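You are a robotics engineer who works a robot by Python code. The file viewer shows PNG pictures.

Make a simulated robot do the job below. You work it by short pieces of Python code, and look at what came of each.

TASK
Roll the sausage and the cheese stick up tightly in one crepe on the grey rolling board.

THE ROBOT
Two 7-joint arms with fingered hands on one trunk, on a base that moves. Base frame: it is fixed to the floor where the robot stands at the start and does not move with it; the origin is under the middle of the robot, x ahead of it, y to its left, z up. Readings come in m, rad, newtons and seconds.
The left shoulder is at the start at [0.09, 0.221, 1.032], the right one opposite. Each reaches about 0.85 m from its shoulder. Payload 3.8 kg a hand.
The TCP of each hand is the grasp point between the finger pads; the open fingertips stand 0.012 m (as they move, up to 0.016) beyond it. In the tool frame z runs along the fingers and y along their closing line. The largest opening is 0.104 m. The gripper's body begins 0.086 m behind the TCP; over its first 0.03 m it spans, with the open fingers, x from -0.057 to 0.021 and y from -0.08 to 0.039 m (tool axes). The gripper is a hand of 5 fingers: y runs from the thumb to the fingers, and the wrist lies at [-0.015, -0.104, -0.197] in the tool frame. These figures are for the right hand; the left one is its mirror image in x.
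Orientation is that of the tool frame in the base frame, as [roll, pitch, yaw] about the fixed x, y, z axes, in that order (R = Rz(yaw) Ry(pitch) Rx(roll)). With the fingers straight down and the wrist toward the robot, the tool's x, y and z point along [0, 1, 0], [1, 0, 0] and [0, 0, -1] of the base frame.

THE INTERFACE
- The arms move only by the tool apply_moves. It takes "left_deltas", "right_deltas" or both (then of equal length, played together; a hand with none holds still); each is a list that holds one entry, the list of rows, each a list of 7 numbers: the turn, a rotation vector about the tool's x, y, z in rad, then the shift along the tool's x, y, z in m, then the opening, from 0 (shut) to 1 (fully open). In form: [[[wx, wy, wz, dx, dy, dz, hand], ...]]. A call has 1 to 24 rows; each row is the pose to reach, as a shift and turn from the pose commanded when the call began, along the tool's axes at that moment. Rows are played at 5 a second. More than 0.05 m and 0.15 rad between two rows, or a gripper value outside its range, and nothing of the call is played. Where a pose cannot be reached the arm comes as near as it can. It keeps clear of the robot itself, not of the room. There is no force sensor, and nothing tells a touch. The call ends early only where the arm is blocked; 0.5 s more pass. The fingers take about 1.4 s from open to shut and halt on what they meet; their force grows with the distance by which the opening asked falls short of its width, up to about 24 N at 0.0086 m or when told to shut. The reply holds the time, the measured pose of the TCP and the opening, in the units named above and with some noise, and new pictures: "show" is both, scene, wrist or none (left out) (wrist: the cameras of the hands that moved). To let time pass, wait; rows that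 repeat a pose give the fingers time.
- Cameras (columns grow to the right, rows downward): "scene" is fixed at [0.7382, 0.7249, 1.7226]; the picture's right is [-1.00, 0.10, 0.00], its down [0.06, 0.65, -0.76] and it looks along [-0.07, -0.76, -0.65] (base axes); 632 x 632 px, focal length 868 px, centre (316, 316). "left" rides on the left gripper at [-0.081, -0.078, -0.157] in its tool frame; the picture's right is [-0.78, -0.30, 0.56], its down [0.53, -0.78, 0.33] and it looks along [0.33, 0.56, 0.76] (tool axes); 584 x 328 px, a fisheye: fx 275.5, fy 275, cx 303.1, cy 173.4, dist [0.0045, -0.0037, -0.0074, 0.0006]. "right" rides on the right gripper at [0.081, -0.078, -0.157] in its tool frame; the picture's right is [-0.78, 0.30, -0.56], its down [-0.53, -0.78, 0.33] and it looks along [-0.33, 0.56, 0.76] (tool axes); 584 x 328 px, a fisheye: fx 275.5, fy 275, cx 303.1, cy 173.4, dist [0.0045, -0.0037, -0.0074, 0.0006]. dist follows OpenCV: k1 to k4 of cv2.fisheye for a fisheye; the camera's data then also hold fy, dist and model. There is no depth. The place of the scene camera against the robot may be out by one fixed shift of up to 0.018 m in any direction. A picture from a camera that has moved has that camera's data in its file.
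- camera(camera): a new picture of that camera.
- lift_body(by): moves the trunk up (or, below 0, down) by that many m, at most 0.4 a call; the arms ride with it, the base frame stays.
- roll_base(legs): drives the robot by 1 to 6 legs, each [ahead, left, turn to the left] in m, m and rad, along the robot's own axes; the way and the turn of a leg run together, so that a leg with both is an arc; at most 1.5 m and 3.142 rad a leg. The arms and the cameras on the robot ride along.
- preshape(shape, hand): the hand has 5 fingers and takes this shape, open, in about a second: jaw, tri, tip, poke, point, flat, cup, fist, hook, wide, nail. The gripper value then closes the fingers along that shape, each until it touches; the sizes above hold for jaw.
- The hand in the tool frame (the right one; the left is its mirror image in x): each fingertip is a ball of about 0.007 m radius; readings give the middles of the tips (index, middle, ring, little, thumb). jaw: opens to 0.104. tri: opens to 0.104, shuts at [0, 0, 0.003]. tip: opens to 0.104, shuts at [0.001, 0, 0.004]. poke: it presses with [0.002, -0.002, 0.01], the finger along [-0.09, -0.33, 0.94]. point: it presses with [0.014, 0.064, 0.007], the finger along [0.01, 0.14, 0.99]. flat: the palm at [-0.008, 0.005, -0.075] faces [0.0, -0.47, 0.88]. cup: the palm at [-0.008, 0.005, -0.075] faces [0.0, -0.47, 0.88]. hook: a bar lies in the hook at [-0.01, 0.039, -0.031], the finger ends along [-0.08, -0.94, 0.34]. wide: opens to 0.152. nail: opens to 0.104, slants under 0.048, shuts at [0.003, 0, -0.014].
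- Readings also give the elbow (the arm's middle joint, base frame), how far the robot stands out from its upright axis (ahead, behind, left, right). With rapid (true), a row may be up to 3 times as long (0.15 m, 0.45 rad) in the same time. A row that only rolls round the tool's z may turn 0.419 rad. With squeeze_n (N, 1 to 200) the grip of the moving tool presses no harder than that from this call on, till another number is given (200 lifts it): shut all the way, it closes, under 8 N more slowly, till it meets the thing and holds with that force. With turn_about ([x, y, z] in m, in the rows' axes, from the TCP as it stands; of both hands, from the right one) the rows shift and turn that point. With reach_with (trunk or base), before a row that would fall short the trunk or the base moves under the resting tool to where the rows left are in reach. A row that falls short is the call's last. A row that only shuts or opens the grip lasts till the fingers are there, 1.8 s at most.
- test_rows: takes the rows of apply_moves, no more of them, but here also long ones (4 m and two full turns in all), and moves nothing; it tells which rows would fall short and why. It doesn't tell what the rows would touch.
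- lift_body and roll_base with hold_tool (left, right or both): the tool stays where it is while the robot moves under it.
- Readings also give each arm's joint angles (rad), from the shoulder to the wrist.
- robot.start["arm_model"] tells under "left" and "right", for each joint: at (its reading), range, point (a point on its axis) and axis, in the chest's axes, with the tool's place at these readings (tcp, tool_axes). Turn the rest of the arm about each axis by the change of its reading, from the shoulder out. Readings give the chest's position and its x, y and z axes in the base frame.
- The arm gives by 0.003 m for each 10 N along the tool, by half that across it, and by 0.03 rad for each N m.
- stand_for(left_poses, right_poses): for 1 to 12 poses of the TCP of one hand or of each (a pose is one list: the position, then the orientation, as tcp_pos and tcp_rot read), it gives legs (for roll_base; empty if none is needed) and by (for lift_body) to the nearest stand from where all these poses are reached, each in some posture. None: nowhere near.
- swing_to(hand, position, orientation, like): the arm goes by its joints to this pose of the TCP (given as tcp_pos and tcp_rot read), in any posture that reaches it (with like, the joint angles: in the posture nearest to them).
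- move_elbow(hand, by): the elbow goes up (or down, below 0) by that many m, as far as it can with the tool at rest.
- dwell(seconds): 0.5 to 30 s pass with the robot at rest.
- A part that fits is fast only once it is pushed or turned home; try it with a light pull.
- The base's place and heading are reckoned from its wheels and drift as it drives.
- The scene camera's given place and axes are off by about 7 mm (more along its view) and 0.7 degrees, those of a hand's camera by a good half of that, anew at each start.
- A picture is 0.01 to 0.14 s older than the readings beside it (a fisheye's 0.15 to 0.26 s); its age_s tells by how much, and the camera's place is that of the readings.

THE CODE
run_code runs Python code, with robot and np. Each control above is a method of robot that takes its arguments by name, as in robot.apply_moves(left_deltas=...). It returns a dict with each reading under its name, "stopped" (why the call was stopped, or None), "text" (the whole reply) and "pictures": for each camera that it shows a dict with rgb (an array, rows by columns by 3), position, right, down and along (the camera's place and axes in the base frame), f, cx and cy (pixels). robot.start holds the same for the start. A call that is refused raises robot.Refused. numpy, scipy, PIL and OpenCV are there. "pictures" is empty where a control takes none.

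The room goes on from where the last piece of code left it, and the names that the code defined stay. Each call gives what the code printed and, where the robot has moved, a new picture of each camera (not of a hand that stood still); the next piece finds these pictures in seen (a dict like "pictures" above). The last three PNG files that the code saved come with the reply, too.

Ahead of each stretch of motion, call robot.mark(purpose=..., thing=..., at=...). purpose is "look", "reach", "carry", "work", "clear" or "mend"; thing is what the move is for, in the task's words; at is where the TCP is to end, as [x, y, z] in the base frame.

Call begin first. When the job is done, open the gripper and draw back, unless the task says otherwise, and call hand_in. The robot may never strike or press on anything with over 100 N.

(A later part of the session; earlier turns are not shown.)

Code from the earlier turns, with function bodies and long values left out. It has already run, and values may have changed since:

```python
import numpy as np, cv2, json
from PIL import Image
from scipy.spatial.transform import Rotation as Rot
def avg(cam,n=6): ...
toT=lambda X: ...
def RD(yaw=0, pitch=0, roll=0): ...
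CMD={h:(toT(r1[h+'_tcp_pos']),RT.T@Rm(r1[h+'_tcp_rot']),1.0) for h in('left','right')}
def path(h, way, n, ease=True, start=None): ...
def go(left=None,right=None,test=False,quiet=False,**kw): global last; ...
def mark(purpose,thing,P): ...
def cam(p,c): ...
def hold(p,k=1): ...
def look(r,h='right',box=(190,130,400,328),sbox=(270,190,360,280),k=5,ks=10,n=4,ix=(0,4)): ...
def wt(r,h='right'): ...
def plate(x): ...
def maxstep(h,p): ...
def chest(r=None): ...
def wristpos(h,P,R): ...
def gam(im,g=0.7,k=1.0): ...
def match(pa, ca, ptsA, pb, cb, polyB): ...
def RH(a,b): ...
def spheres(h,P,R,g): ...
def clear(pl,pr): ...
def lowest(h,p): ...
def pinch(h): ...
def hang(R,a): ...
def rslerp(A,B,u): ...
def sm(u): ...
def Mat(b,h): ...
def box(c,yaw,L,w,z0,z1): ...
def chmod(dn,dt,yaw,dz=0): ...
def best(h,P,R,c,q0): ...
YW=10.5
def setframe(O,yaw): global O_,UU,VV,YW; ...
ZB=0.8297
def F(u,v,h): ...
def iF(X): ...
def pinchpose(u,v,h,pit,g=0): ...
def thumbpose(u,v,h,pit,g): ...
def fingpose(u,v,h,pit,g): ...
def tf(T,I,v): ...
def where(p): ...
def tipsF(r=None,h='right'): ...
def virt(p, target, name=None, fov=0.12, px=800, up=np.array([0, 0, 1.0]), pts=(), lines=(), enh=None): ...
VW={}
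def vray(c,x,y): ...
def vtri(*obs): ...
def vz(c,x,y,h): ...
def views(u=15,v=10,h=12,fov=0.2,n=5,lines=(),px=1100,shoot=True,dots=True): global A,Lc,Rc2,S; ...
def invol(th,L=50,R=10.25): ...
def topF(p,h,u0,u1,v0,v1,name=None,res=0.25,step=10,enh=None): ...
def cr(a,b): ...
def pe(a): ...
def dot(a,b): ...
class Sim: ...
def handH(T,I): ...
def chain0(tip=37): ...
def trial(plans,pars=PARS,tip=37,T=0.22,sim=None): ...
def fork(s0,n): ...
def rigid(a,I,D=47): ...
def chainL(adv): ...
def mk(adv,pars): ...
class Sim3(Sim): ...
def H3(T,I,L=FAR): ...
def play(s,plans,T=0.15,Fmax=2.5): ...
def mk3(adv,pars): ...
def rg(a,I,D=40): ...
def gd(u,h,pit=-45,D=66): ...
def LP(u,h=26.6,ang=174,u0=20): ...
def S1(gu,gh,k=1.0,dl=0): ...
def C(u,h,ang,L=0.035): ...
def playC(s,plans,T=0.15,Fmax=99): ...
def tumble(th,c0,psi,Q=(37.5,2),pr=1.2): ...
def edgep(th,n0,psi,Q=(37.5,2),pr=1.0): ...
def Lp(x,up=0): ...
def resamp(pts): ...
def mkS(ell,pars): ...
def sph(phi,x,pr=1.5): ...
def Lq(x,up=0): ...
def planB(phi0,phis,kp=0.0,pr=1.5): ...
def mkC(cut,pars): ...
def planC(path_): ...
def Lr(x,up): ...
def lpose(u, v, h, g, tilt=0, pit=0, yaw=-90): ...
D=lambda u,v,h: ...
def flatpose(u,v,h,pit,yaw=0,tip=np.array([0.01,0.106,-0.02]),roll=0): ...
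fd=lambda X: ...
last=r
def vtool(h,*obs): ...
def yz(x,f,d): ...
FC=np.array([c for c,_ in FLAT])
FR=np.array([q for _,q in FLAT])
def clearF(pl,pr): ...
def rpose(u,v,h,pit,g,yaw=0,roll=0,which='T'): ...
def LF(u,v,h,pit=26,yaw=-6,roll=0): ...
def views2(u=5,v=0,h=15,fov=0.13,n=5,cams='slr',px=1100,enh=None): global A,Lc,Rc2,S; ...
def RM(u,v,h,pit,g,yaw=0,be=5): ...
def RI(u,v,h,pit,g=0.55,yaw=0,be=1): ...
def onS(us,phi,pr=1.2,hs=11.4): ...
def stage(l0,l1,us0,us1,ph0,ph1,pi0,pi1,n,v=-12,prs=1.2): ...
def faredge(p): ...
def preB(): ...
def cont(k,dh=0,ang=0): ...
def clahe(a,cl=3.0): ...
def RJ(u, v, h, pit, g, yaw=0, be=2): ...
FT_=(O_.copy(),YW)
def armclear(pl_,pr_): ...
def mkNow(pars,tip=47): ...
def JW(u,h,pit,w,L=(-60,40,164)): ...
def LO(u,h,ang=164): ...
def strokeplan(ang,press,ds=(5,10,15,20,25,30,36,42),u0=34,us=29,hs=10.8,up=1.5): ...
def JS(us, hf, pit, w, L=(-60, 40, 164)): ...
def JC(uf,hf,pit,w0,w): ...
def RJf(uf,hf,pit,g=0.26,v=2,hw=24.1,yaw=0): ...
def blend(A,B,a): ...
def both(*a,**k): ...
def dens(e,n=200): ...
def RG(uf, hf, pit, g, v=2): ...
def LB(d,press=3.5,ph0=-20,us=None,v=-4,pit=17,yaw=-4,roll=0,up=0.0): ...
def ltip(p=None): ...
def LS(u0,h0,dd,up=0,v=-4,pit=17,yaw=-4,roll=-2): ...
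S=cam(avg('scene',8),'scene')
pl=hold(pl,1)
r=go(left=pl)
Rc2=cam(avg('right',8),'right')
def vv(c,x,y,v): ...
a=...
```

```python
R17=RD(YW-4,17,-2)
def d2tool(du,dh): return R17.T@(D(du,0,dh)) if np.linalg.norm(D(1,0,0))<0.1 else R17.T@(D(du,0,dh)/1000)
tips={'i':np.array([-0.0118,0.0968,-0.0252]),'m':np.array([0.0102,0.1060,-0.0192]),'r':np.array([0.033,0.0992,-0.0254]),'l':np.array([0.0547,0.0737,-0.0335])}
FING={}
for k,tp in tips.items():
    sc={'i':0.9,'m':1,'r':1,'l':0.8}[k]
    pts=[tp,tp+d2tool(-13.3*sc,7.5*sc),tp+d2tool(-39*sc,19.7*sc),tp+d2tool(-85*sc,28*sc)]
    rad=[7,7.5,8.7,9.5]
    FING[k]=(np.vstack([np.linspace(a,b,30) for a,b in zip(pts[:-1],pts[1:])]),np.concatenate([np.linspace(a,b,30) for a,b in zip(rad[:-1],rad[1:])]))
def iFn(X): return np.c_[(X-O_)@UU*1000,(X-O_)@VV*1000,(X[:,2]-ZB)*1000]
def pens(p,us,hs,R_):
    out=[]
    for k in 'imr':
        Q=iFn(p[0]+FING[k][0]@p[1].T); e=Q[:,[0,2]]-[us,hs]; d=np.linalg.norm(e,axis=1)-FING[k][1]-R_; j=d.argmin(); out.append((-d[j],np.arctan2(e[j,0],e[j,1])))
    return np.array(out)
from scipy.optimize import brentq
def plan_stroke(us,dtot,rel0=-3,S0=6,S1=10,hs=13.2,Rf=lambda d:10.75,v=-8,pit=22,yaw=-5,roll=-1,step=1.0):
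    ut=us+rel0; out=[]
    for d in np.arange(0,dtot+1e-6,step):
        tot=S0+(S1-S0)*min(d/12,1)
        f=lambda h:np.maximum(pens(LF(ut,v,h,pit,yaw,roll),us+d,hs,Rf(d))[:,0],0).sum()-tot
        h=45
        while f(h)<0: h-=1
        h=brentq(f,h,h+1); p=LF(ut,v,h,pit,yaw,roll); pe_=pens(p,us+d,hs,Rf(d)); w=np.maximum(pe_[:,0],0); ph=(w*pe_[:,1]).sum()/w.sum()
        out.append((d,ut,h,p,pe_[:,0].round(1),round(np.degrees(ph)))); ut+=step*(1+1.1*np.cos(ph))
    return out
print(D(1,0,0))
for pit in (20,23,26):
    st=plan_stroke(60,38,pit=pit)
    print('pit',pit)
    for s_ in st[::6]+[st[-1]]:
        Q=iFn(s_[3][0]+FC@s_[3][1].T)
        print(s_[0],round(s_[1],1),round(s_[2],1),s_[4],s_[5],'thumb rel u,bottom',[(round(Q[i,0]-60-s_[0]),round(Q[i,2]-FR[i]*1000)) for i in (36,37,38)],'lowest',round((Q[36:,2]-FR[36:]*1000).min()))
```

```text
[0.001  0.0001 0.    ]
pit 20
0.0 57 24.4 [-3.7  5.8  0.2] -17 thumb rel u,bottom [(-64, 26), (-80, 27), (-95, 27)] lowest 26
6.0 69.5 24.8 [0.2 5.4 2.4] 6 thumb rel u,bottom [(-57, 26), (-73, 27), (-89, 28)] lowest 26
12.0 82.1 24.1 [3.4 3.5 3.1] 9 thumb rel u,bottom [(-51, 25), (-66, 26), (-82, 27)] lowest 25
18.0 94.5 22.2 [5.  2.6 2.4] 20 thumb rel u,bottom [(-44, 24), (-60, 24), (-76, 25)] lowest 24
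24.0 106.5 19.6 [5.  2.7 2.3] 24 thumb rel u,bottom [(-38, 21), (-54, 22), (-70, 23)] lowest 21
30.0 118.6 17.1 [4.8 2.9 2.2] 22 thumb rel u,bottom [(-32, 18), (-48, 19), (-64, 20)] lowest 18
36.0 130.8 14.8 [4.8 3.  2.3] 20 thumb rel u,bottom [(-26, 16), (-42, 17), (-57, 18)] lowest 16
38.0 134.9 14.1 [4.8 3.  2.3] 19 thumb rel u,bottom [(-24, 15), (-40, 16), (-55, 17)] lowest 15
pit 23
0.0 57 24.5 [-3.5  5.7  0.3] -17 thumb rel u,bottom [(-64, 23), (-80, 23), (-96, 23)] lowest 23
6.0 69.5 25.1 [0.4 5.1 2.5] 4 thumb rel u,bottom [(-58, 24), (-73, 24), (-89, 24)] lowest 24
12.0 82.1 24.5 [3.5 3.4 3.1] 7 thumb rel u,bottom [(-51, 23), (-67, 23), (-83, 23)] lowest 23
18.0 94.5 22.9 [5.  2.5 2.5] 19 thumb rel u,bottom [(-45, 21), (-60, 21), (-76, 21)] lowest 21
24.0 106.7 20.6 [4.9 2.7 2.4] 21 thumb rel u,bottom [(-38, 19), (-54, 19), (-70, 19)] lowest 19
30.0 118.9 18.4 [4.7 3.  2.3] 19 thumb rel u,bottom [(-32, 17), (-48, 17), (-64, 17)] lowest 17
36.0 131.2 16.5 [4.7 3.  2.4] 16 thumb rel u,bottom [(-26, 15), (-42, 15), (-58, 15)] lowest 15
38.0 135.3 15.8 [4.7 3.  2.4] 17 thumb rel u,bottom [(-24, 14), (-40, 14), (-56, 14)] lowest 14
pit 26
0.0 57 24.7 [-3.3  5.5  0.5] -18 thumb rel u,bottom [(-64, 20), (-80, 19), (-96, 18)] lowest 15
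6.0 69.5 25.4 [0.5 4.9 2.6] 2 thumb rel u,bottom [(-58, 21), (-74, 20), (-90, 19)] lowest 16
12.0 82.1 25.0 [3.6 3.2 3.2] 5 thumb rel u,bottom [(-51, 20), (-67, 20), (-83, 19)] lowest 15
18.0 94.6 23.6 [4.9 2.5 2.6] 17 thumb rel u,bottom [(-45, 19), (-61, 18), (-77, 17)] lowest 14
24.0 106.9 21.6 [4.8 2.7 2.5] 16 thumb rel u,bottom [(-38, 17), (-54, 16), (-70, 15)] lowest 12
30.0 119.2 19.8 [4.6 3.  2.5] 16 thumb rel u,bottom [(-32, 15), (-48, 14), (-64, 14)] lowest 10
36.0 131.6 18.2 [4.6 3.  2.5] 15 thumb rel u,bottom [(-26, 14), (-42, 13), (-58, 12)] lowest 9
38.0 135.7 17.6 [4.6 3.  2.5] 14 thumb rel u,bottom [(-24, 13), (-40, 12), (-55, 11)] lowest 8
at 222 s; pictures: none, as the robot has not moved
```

```python
st=plan_stroke(60,38,rel0=-4,S0=6.5,S1=12,pit=22,roll=-4)
for s_ in st[::6]+[st[-1]]:
    Q=iFn(s_[3][0]+FC@s_[3][1].T)
    print(s_[0],round(s_[1],1),round(s_[2],1),s_[4],s_[5],[(round(Q[i,0]-60-s_[0]),round(Q[i,2]-FR[i]*1000)) for i in (36,37,38)],'little',iFn(s_[3][0]+tips['l'][None]@s_[3][1].T).round(1))
P0=st[0][3]
pl=path('left',[LF(54.5,-7.5,36,21,-5,-3.6),P0],4)+[st[d][3] for d in (1,3,6,10,14,18,22,26,30,33,36,38)]
pl=hold(pl,2)
pr=hold(path('right',[RG(122,95,-26,0.6)],8),len(pl)-8)
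print([clearF(a,b)[0] for a,b in zip(pl,pr)],armclear(pl[-1],pr[-1]))
t=go(left=pl,right=pr,test=True)
```

```text
0.0 56 24.2 [-4.9  5.7  0.8] -23 [(-65, 26), (-81, 26), (-97, 27)] little [[24.4 39.4 22.5]]
6.0 68.4 24.8 [-1.   5.7  3.5] -1 [(-59, 27), (-74, 27), (-90, 27)] little [[36.7 39.4 23.1]]
12.0 80.9 23.8 [2.6 4.3 5. ] 9 [(-52, 26), (-68, 26), (-84, 26)] little [[49.3 39.4 22.2]]
18.0 93.3 22.3 [4.4 3.2 4.3] 18 [(-46, 24), (-61, 25), (-77, 25)] little [[61.7 39.4 20.7]]
24.0 105.5 20.0 [4.6 3.3 4.1] 21 [(-39, 22), (-55, 22), (-71, 22)] little [[73.9 39.4 18.3]]
30.0 117.7 17.6 [4.4 3.5 4.1] 19 [(-33, 20), (-49, 20), (-65, 20)] little [[86.  39.4 16. ]]
36.0 129.9 15.5 [4.3 3.6 4.1] 19 [(-27, 18), (-43, 18), (-59, 18)] little [[98.3 39.4 13.9]]
38.0 134.0 14.8 [4.3 3.6 4.1] 18 [(-25, 17), (-41, 17), (-57, 17)] little [[102.4  39.4  13.2]]
[0.0397, 0.0471, 0.0578, 0.067, 0.0708, 0.0727, 0.0727, 0.0707, 0.0672, 0.0649, 0.0639, 0.0631, 0.0624, 0.0616, 0.0609, 0.0603, 0.0603, 0.0603] (0.06, (np.int64(24), np.int64(12)), array([0.5 , 0.28, 1.01]), array([ 0.64, -0.2 ,  1.17]))
every row is in reach
left fingertips at the last pose, as now bent (base frame): [[0.912, -0.236, 0.849], [0.929, -0.218, 0.846], [0.925, -0.193, 0.846], [0.905, -0.167, 0.844], [0.862, -0.254, 0.857]]
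right fingertips at the last pose, as now bent (base frame): [[0.918, -0.201, 0.925], [0.915, -0.218, 0.924], [0.915, -0.234, 0.926], [0.916, -0.25, 0.937], [0.85, -0.196, 0.959]]
at 222 s; pictures: scene
```

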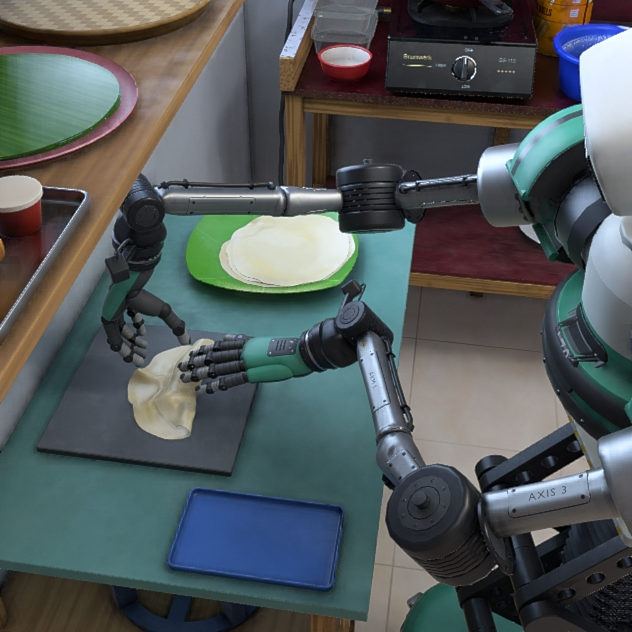

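```python
st=plan_stroke(60,38,rel0=-4,S0=6.5,S1=12,pit=22,roll=-3)
P0=st[0][3]
pl=path('left',[LF(54.5,-7.5,36,21,-5,-3),P0],4)+[st[d][3] for d in (1,3,6,10,14,18,21,22)]
pl=hold(pl,2)
pr=hold(path('right',[RG(122,95,-26,0.6)],8),len(pl)-8)
mark('work','crepe roll (roll it forward)',pl[-1][0])
r=go(left=pl,right=pr)
def defl(r):
    T=np.array(wt(r,'left')); return tipsF(r,'left')
print(tipsF(r,'left'))
def look(u=80):
    global Rc2
    views2(u,-5,12,fov=0.2,cams='sl')
    Rc2=cam(avg('right',8),'right'); a=topF(Rc2,5,u-65,u+75,-100,110,None,res=0.2,step=20); Image.fromarray(clahe(a.astype(np.uint8),2)).save('c.png')
look(80)
```

```text
left TCP [0.8311 0.0001 0.7961] err mm [2.7 0.4 2.3] rot err [-0.004 -0.011  0.002] gap 0.0962 q [1.058, -0.188, -1.56, 1.14, -0.093, -1.08, 1.501] elbow [0.49 0.3  1.  ]
   tips [[-0.0124, 0.0961, -0.0251], [0.0106, 0.1065, -0.0189], [0.032, 0.098, -0.0237], [0.0557, 0.0724, -0.0331], [-0.0423, 0.0574, -0.0466]]
right TCP [0.9079 0.0209 0.9437] err mm [ 1.  -0.8 -1.3] rot err [0.001 0.002 0.002] gap 0.0624 q [1.244, 0.545, -0.757, 1.199, 0.902, -1.733, 0.557] elbow [ 0.63 -0.17  1.07]
   tips [[0.0053, 0.0387, 0.0042], [-0.0107, 0.0379, 0.0049], [-0.0267, 0.0387, 0.0011], [-0.0411, 0.037, -0.0114], [0.0, -0.0391, 0.003]]
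t 225.6 stopped None chest [0.2877, 0.0312, 1.1698]
real s 18.6
Traceback (most recent call last):
  File "code164", line 11, in <module>
    print(tipsF(r,'left'))
          ~~~~~^^^^^^^^^^
  File "code94", line 18, in tipsF
    def tipsF(r=None,h='right'): return [list(map(float,iF(x))) for x in wt(r or last,h)]
                                                                         ~~^^^^^^^^^^^^^
  File "code33", line 9, in wt
    def wt(r,h='right'): return tips(r,h)@RT
                                ~~~~^^^^^
TypeError: 'dict' object is not callable
at 226 s; pictures: scene, right, left
```

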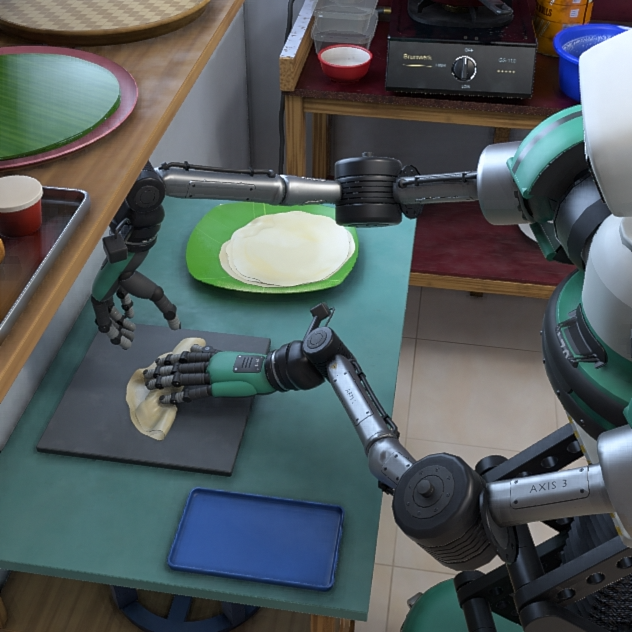

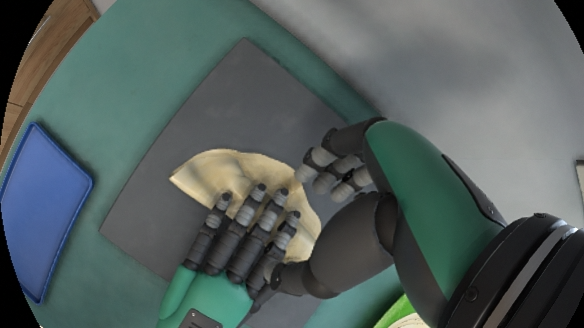

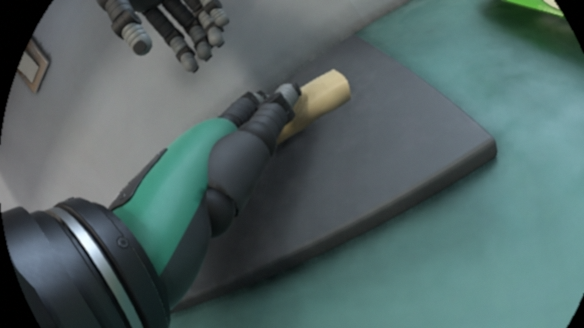

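```python
TIP0=tips
def tips(r,h='right'):
    R=Rot.from_euler('xyz',r[h+'_tcp_rot']).as_matrix(); return np.array(r[h+'_tcp_pos'])+np.array(r[h+'_fingertips'])@R.T
print(tipsF(r,'left'), ltip())
def look(u=80):
    global Rc2
    views2(u,-5,12,fov=0.2,cams='sl')
    Rc2=cam(avg('right',8),'right'); a=topF(Rc2,5,u-65,u+75,-110,110,None,res=0.2,step=20); Image.fromarray(clahe(a.astype(np.uint8),2)).save('c.png')
look(80)
```

```text
[[90.0, -28.7, 27.1], [103.9, -6.9, 24.1], [96.0, 15.2, 24.1], [70.9, 41.1, 21.6], [43.6, -54.4, 33.8]] [101.5  -8.   20.7]
at 226 s; pictures: a.png, b.png, c.png
```

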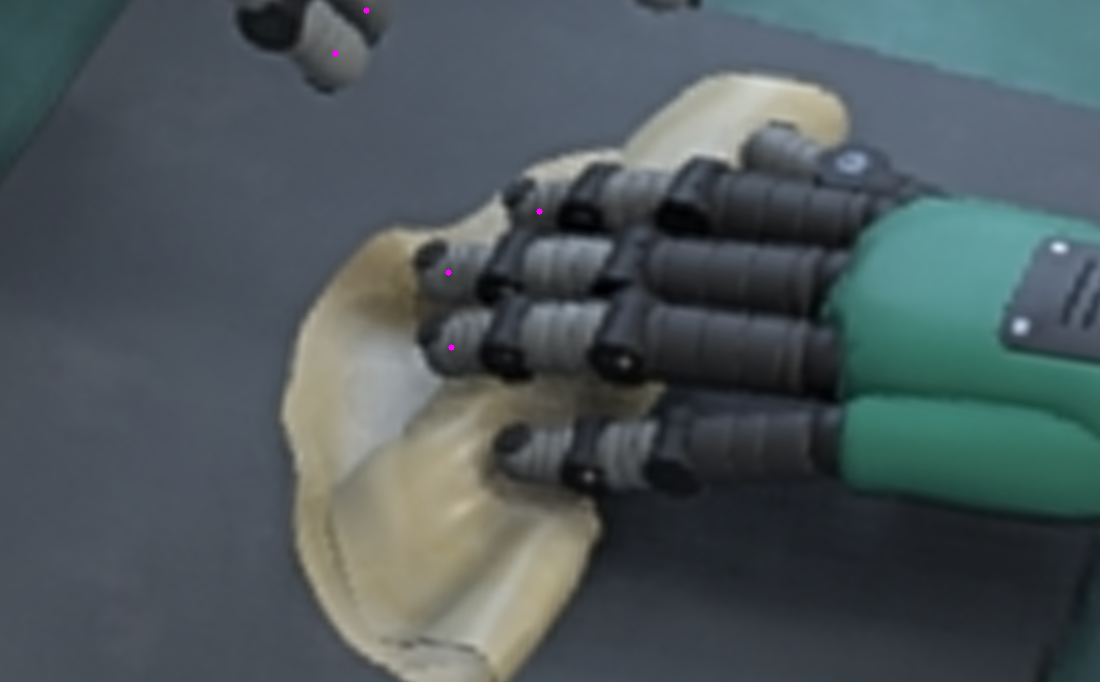

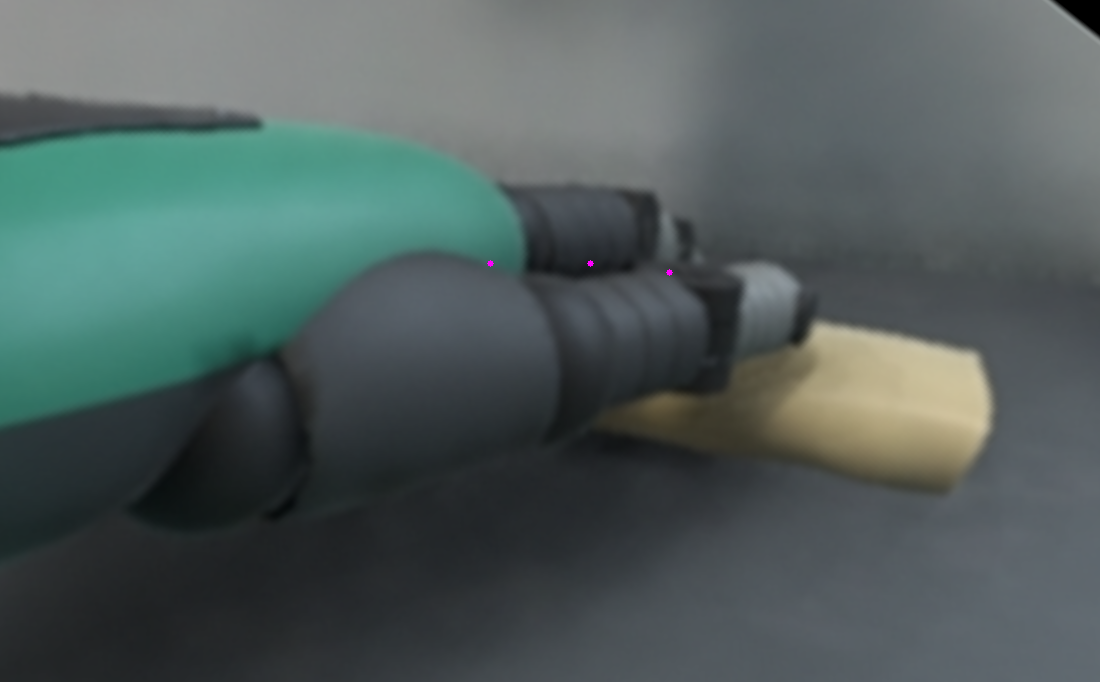

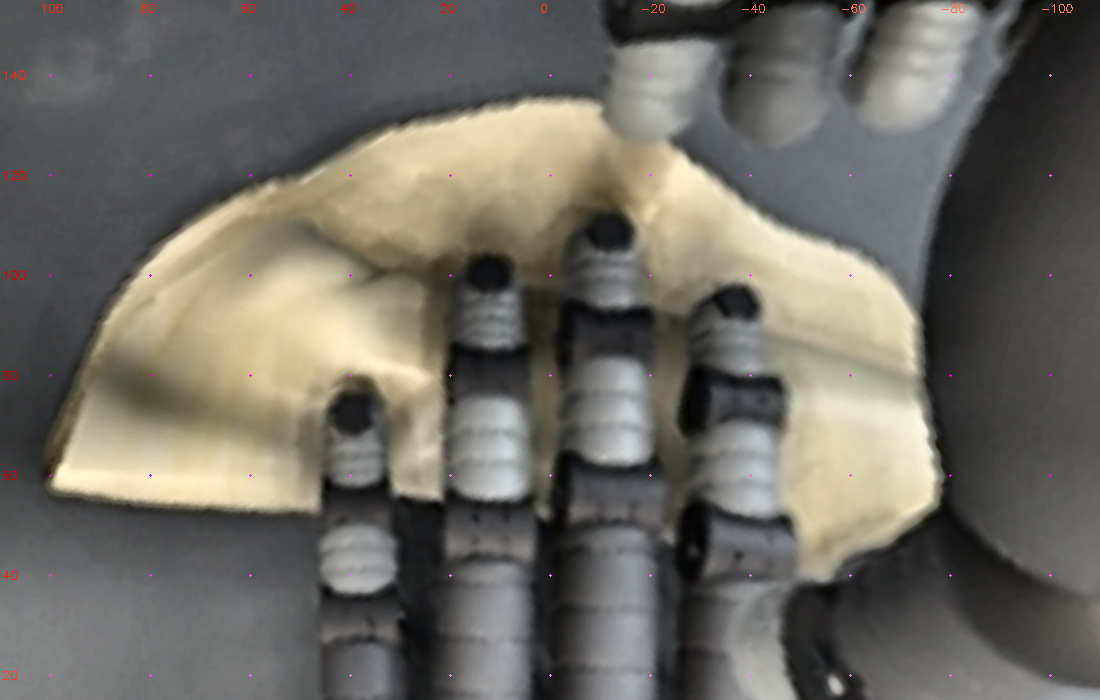

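```python
pl=path('left',[LF(99,-8.5,33,22,-5,-2.5),LF(88,-10,42,21.5,-5,-1),LF(73,-11,42,21,-5,0.5)],6)
pl=hold(pl,1)
mark('reach','crepe roll (back for the next stroke)',pl[-1][0])
r=go(left=pl)
print(tipsF(r,'left'))
look(85)
```

```text
left TCP [ 0.8008 -0.002   0.8166] err mm [1.5 0.3 0.6] rot err [-0.01   0.001  0.009] gap 0.0962 q [1.059, -0.164, -1.552, 1.288, -0.061, -1.241, 1.428] elbow [0.49 0.31 1.  ]
   tips [[-0.0124, 0.0961, -0.0251], [0.0108, 0.106, -0.0199], [0.0329, 0.0974, -0.0246], [0.055, 0.0745, -0.0332], [-0.0423, 0.0574, -0.0466]]
t 227.2 stopped None chest [0.288, 0.0312, 1.1698]
real s 7.7
[[61.2, -31.1, 44.7], [74.1, -8.9, 43.4], [66.1, 13.9, 44.7], [43.5, 37.9, 44.5], [15.1, -57.5, 51.0]]
at 227 s; pictures: scene, left, a.png, b.png, c.png
```

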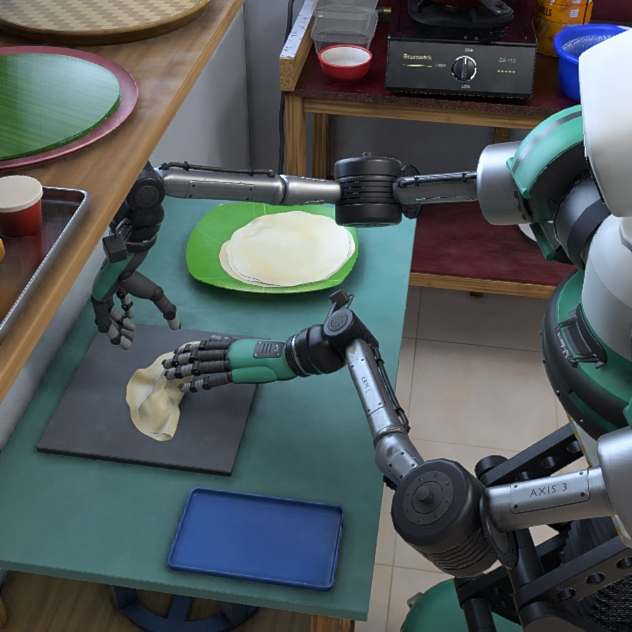

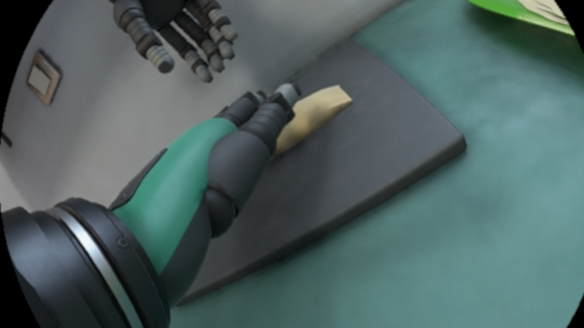

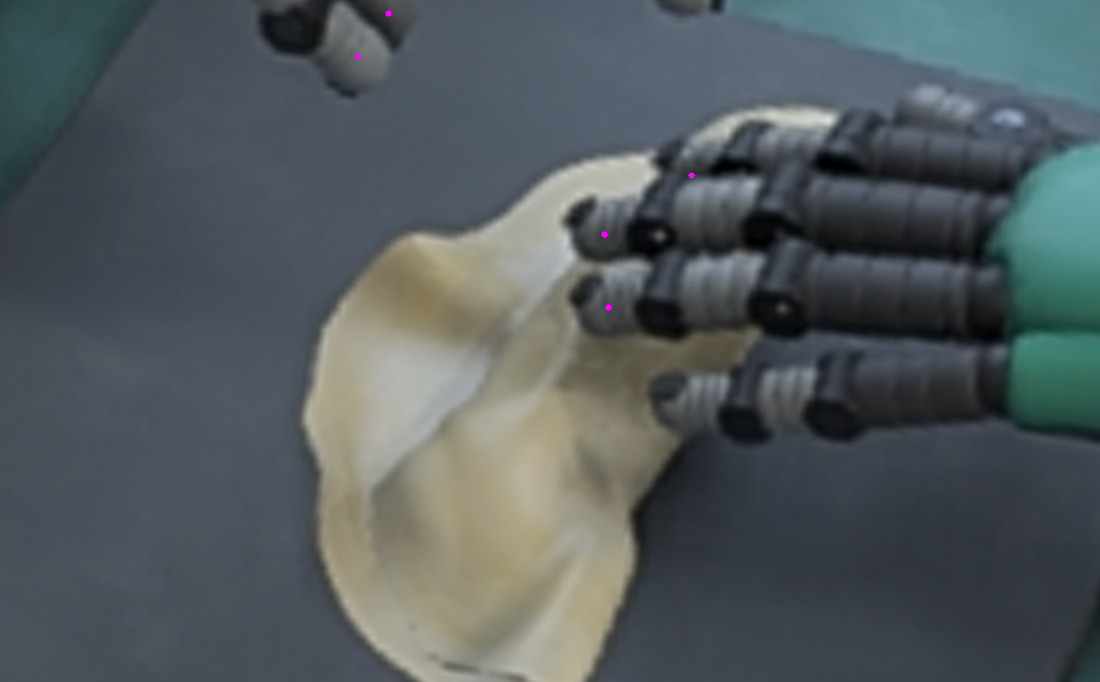

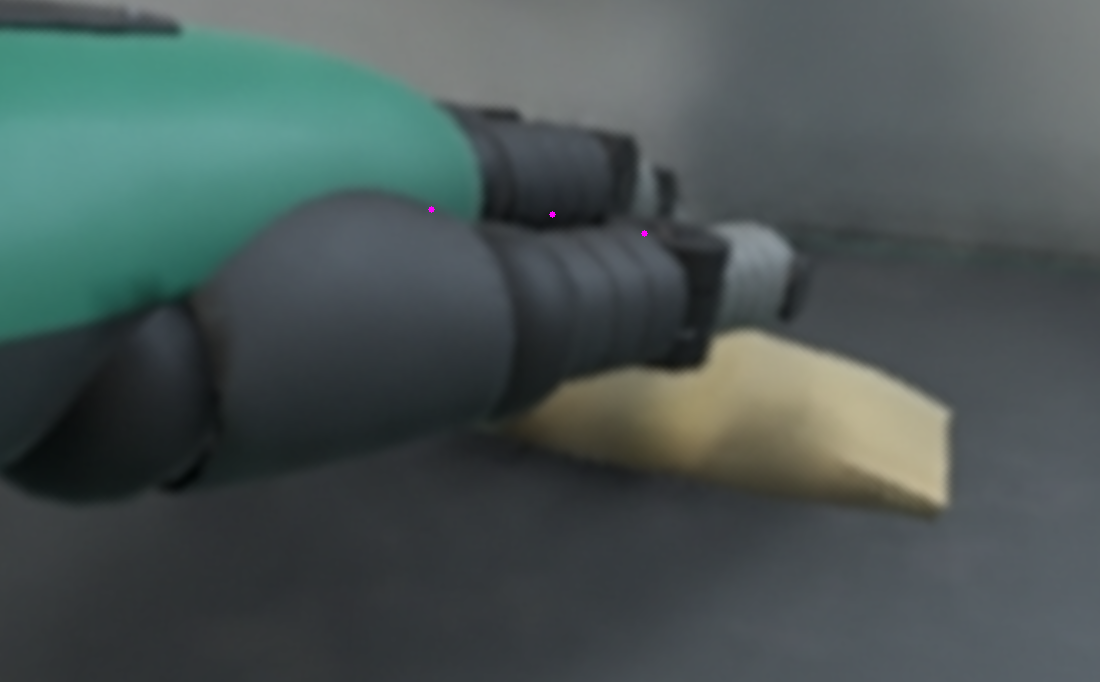

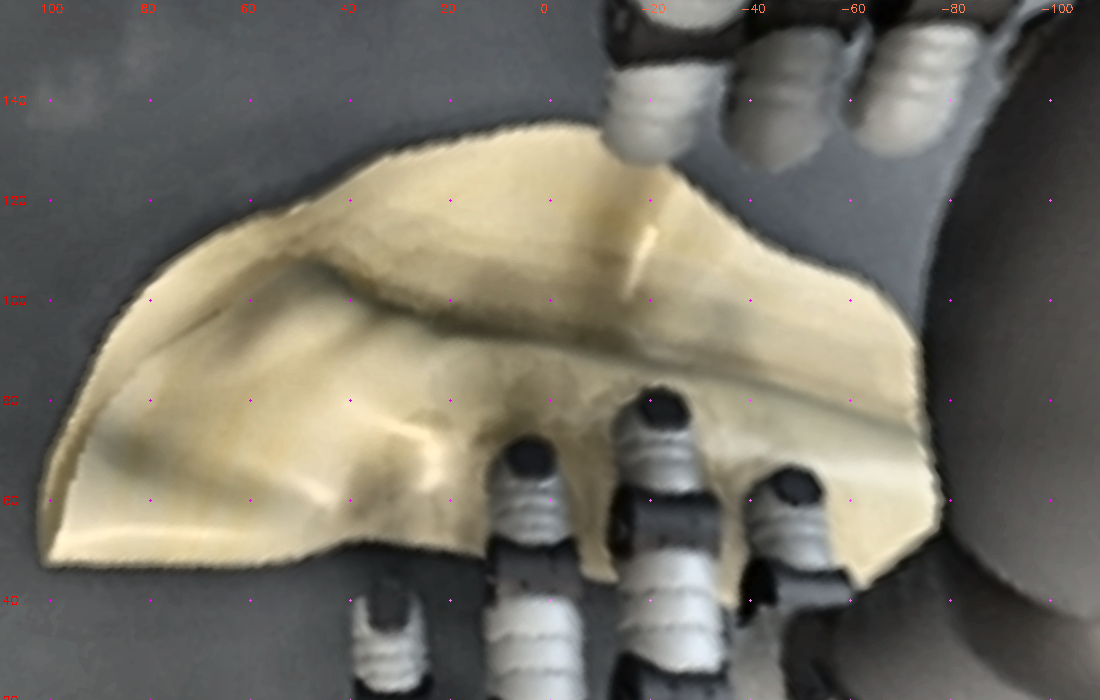

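```python
setframe(*FT_); O2=F(76.5,-13,0)*np.array([1,1,0]); FR2=(O2,-5.5); setframe(*FR2); print(O2, ltip())
Image.fromarray(clahe(topF(Rc2,10,-55,75,-100,120,None,res=0.2,step=10).astype(np.uint8),2)).save('a.png')
for yaw,roll in ((2,1),(4,1.5)):
    st=plan_stroke(0,31,rel0=-5,S0=6.5,S1=13,hs=13.0,v=0,pit=21,yaw=yaw,roll=roll)
    for s_ in st[::6]+[st[-1]]:
        Q=iFn(s_[3][0]+FC@s_[3][1].T)
        print(s_[0],round(s_[1],1),round(s_[2],1),s_[4],s_[5],[(round(Q[i,0]-s_[0]),round(Q[i,1]),round(Q[i,2]-FR[i]*1000)) for i in (36,37)],'little',iFn(s_[3][0]+TIP0['l'][None]@s_[3][1].T).round(1))
```

```text
[0.8953 0.0057 0.    ] [-3.8  1.3 42. ]
0.0 -5 22.6 [-1.6  6.5 -2.3] -28 [(-60, -54, 21), (-76, -51, 22)] little [[-42.1  43.2  25.5]]
6.0 7.2 23.6 [2.1 6.8 0.9] -7 [(-54, -54, 22), (-70, -51, 23)] little [[-29.9  43.2  26.4]]
12.0 19.8 23.4 [4.9 4.9 3.2] 3 [(-47, -54, 22), (-63, -51, 23)] little [[-17.3  43.2  26.3]]
18.0 32.3 22.1 [5.7 3.5 3.8] 21 [(-41, -54, 21), (-57, -51, 21)] little [[-4.8 43.2 25. ]]
24.0 44.4 19.6 [5.7 3.6 3.8] 22 [(-34, -54, 18), (-51, -51, 19)] little [[ 7.2 43.2 22.4]]
30.0 56.5 17.1 [5.5 3.9 3.6] 23 [(-28, -54, 16), (-45, -51, 16)] little [[19.4 43.2 20. ]]
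31.0 58.5 16.7 [5.5 3.9 3.5] 20 [(-27, -54, 15), (-44, -51, 16)] little [[21.4 43.2 19.6]]
0.0 -5 22.6 [-0.8  6.5 -3. ] -28 [(-58, -56, 21), (-74, -53, 21)] little [[-43.6  41.8  25.8]]
6.0 7.2 23.6 [2.7 6.8 0.3] -7 [(-52, -56, 22), (-68, -53, 22)] little [[-31.4  41.8  26.8]]
12.0 19.8 23.4 [5.2 4.9 2.9] 4 [(-45, -56, 22), (-61, -53, 22)] little [[-18.8  41.8  26.6]]
18.0 32.3 22.1 [5.6 3.5 3.8] 21 [(-39, -56, 20), (-55, -53, 21)] little [[-6.3 41.8 25.4]]
24.0 44.4 19.6 [5.6 3.5 3.9] 22 [(-33, -56, 18), (-49, -53, 18)] little [[ 5.7 41.8 22.8]]
30.0 56.5 17.1 [5.4 3.9 3.7] 19 [(-26, -56, 15), (-43, -53, 16)] little [[17.8 41.8 20.3]]
31.0 58.5 16.7 [5.4 3.9 3.6] 20 [(-25, -56, 15), (-42, -53, 16)] little [[19.9 41.8 20. ]]
at 227 s; pictures: a.png
```

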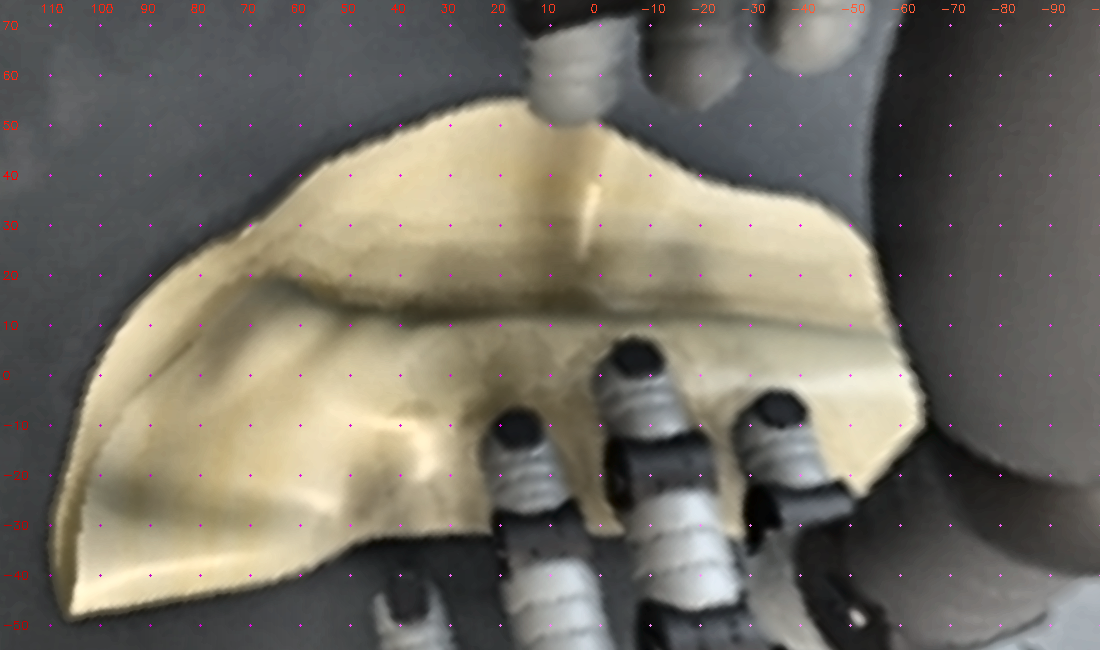

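```python
st=plan_stroke(-5,31,rel0=-4,S0=6,S1=13.5,hs=13.0,v=-1,pit=21,yaw=3,roll=0.7)
for s_ in st[::6]+[st[-1]]: print(s_[0],round(s_[1],1),round(s_[2],1),s_[4],s_[5])
pl=path('left',[LF(-8.5,-0.7,33,21,2.5,0.7),st[0][3]],3)+[st[d][3] for d in (1,3,6,10,14,18,22,26,29,31)]
pl=hold(pl,2)
print([clearF(a,CMD['right'])[0] for a in pl])
t=go(left=pl,test=True)
if 'every row is in reach' in t['text']:
    mark('work','crepe roll (roll it forward)',pl[-1][0])
    r=go(left=pl)
    print(tipsF(r,'left'),ltip())
    look(20)
```

```text
0.0 -9 23.6 [-1.3  6.  -2.5] -22
6.0 3.4 24.0 [2.5 6.3 1. ] -3
12.0 16.0 23.2 [5.2 4.7 3.6] 6
18.0 28.4 21.5 [5.6 3.7 4.2] 23
24.0 40.5 18.9 [5.6 3.8 4.2] 22
30.0 52.6 16.5 [5.5 4.1 3.9] 19
31.0 54.6 16.1 [5.5 4.1 3.9] 20
[0.0636, 0.071, 0.0773, 0.0765, 0.0741, 0.07, 0.0658, 0.0627, 0.061, 0.0605, 0.0598, 0.0592, 0.0588, 0.0588, 0.0588]
every row is in reach
left fingertips at the last pose, as now bent (base frame): [[0.905, -0.251, 0.849], [0.922, -0.232, 0.848], [0.919, -0.208, 0.849], [0.901, -0.18, 0.849], [0.854, -0.266, 0.856]]
left TCP [ 0.8594 -0.0087  0.7966] err mm [ 2.5 -2.7  6.5] rot err [-0.004 -0.027  0.006] gap 0.0001 q [1.087, -0.3, -1.548, 0.922, -0.065, -0.974, 1.41] elbow [0.5  0.27 1.01]
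   tips [[-0.0122, 0.0969, -0.0253], [0.0113, 0.1073, -0.0188], [0.0331, 0.0977, -0.0245], [0.0553, 0.0779, -0.0411], [-0.0423, 0.0574, -0.0466]]
t 230.7 stopped None chest [0.2876, 0.0319, 1.1713]
real s 27.4
[[46.0, -25.8, 27.3], [56.7, -1.7, 25.5], [44.4, 19.4, 27.3], [18.5, 40.1, 35.2], [3.2, -58.5, 31.6]] [54.6 -1.  16.1]
at 234 s; pictures: scene, left, a.png, b.png, c.png
```

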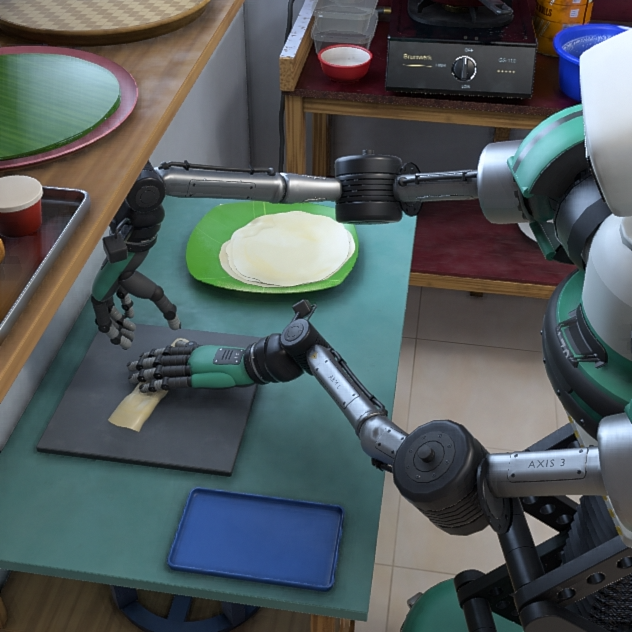

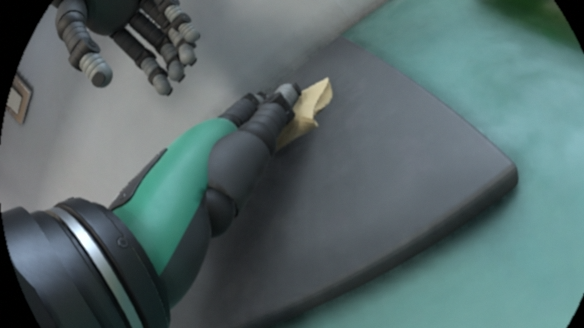

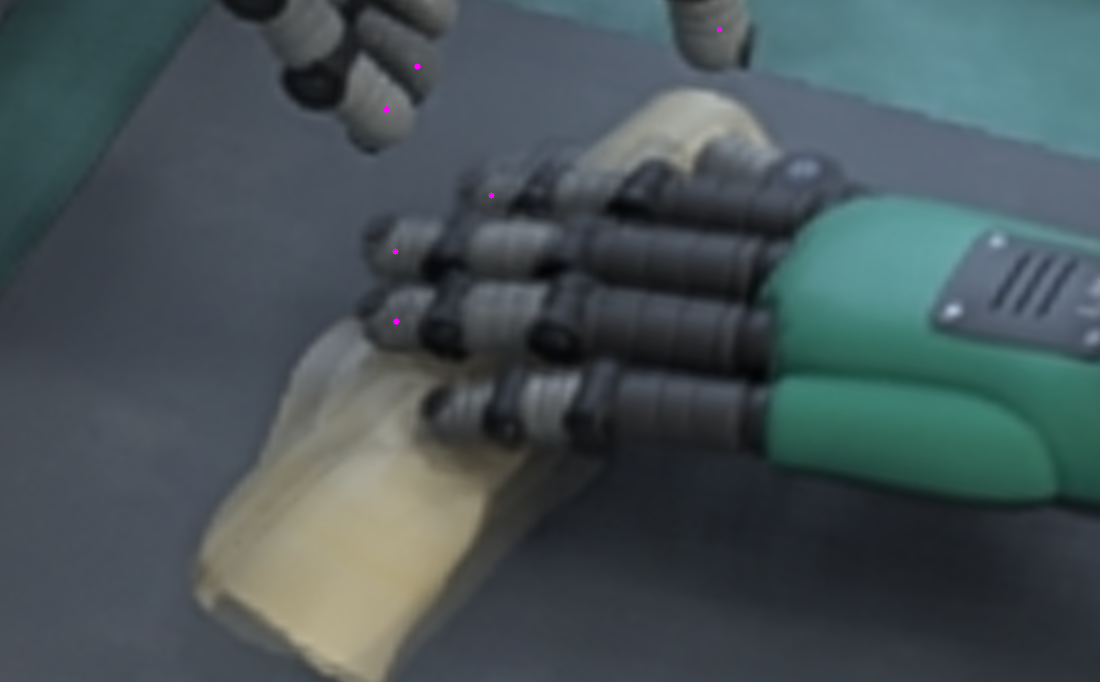

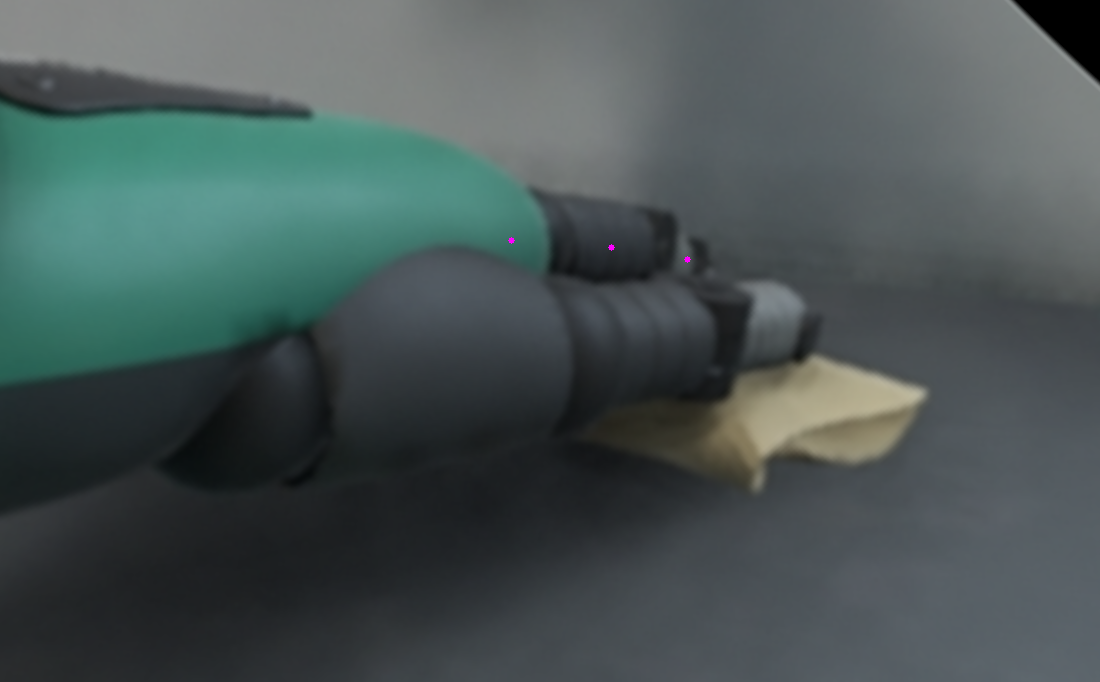

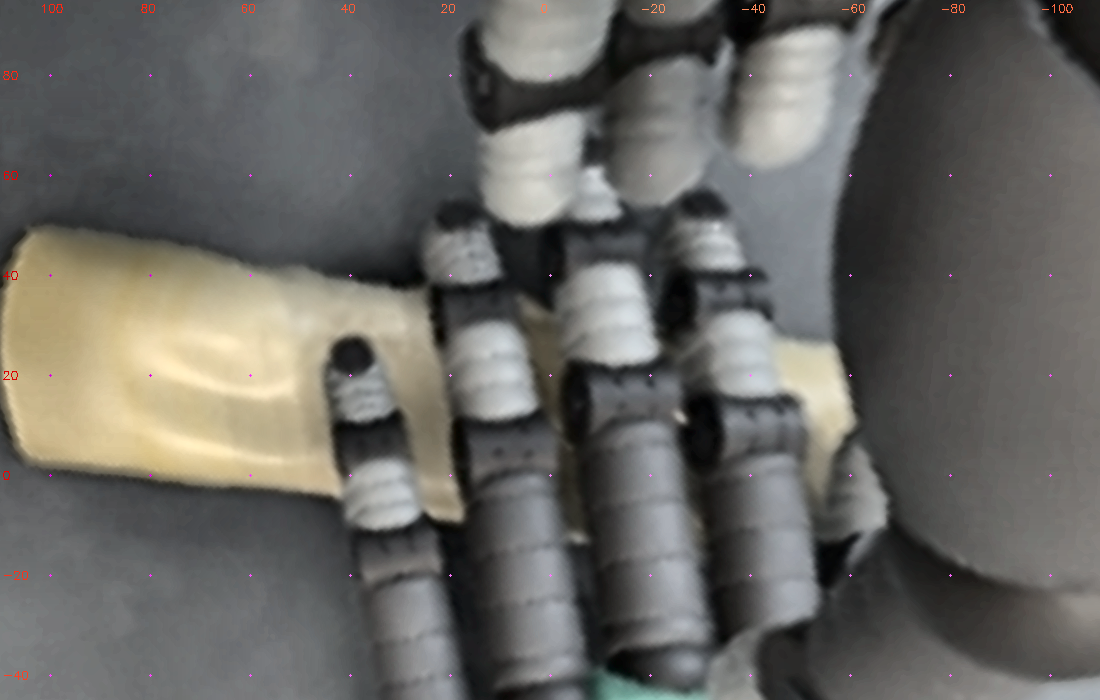

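```python
r2=robot.camera(camera='scene')
print({k:r2[k] for k in r2 if k.startswith('left') or k=='t'})
try:
    last=r2 if 'left_tcp_pos' in r2 else last
    print(tipsF(last,'left'))
except Exception as e: print(e)
look(15)
```

```text
{}
[[46.0, -25.8, 27.3], [56.7, -1.7, 25.5], [44.4, 19.4, 27.3], [18.5, 40.1, 35.2], [3.2, -58.5, 31.6]]
at 234 s; pictures: a.png, b.png, c.png
```

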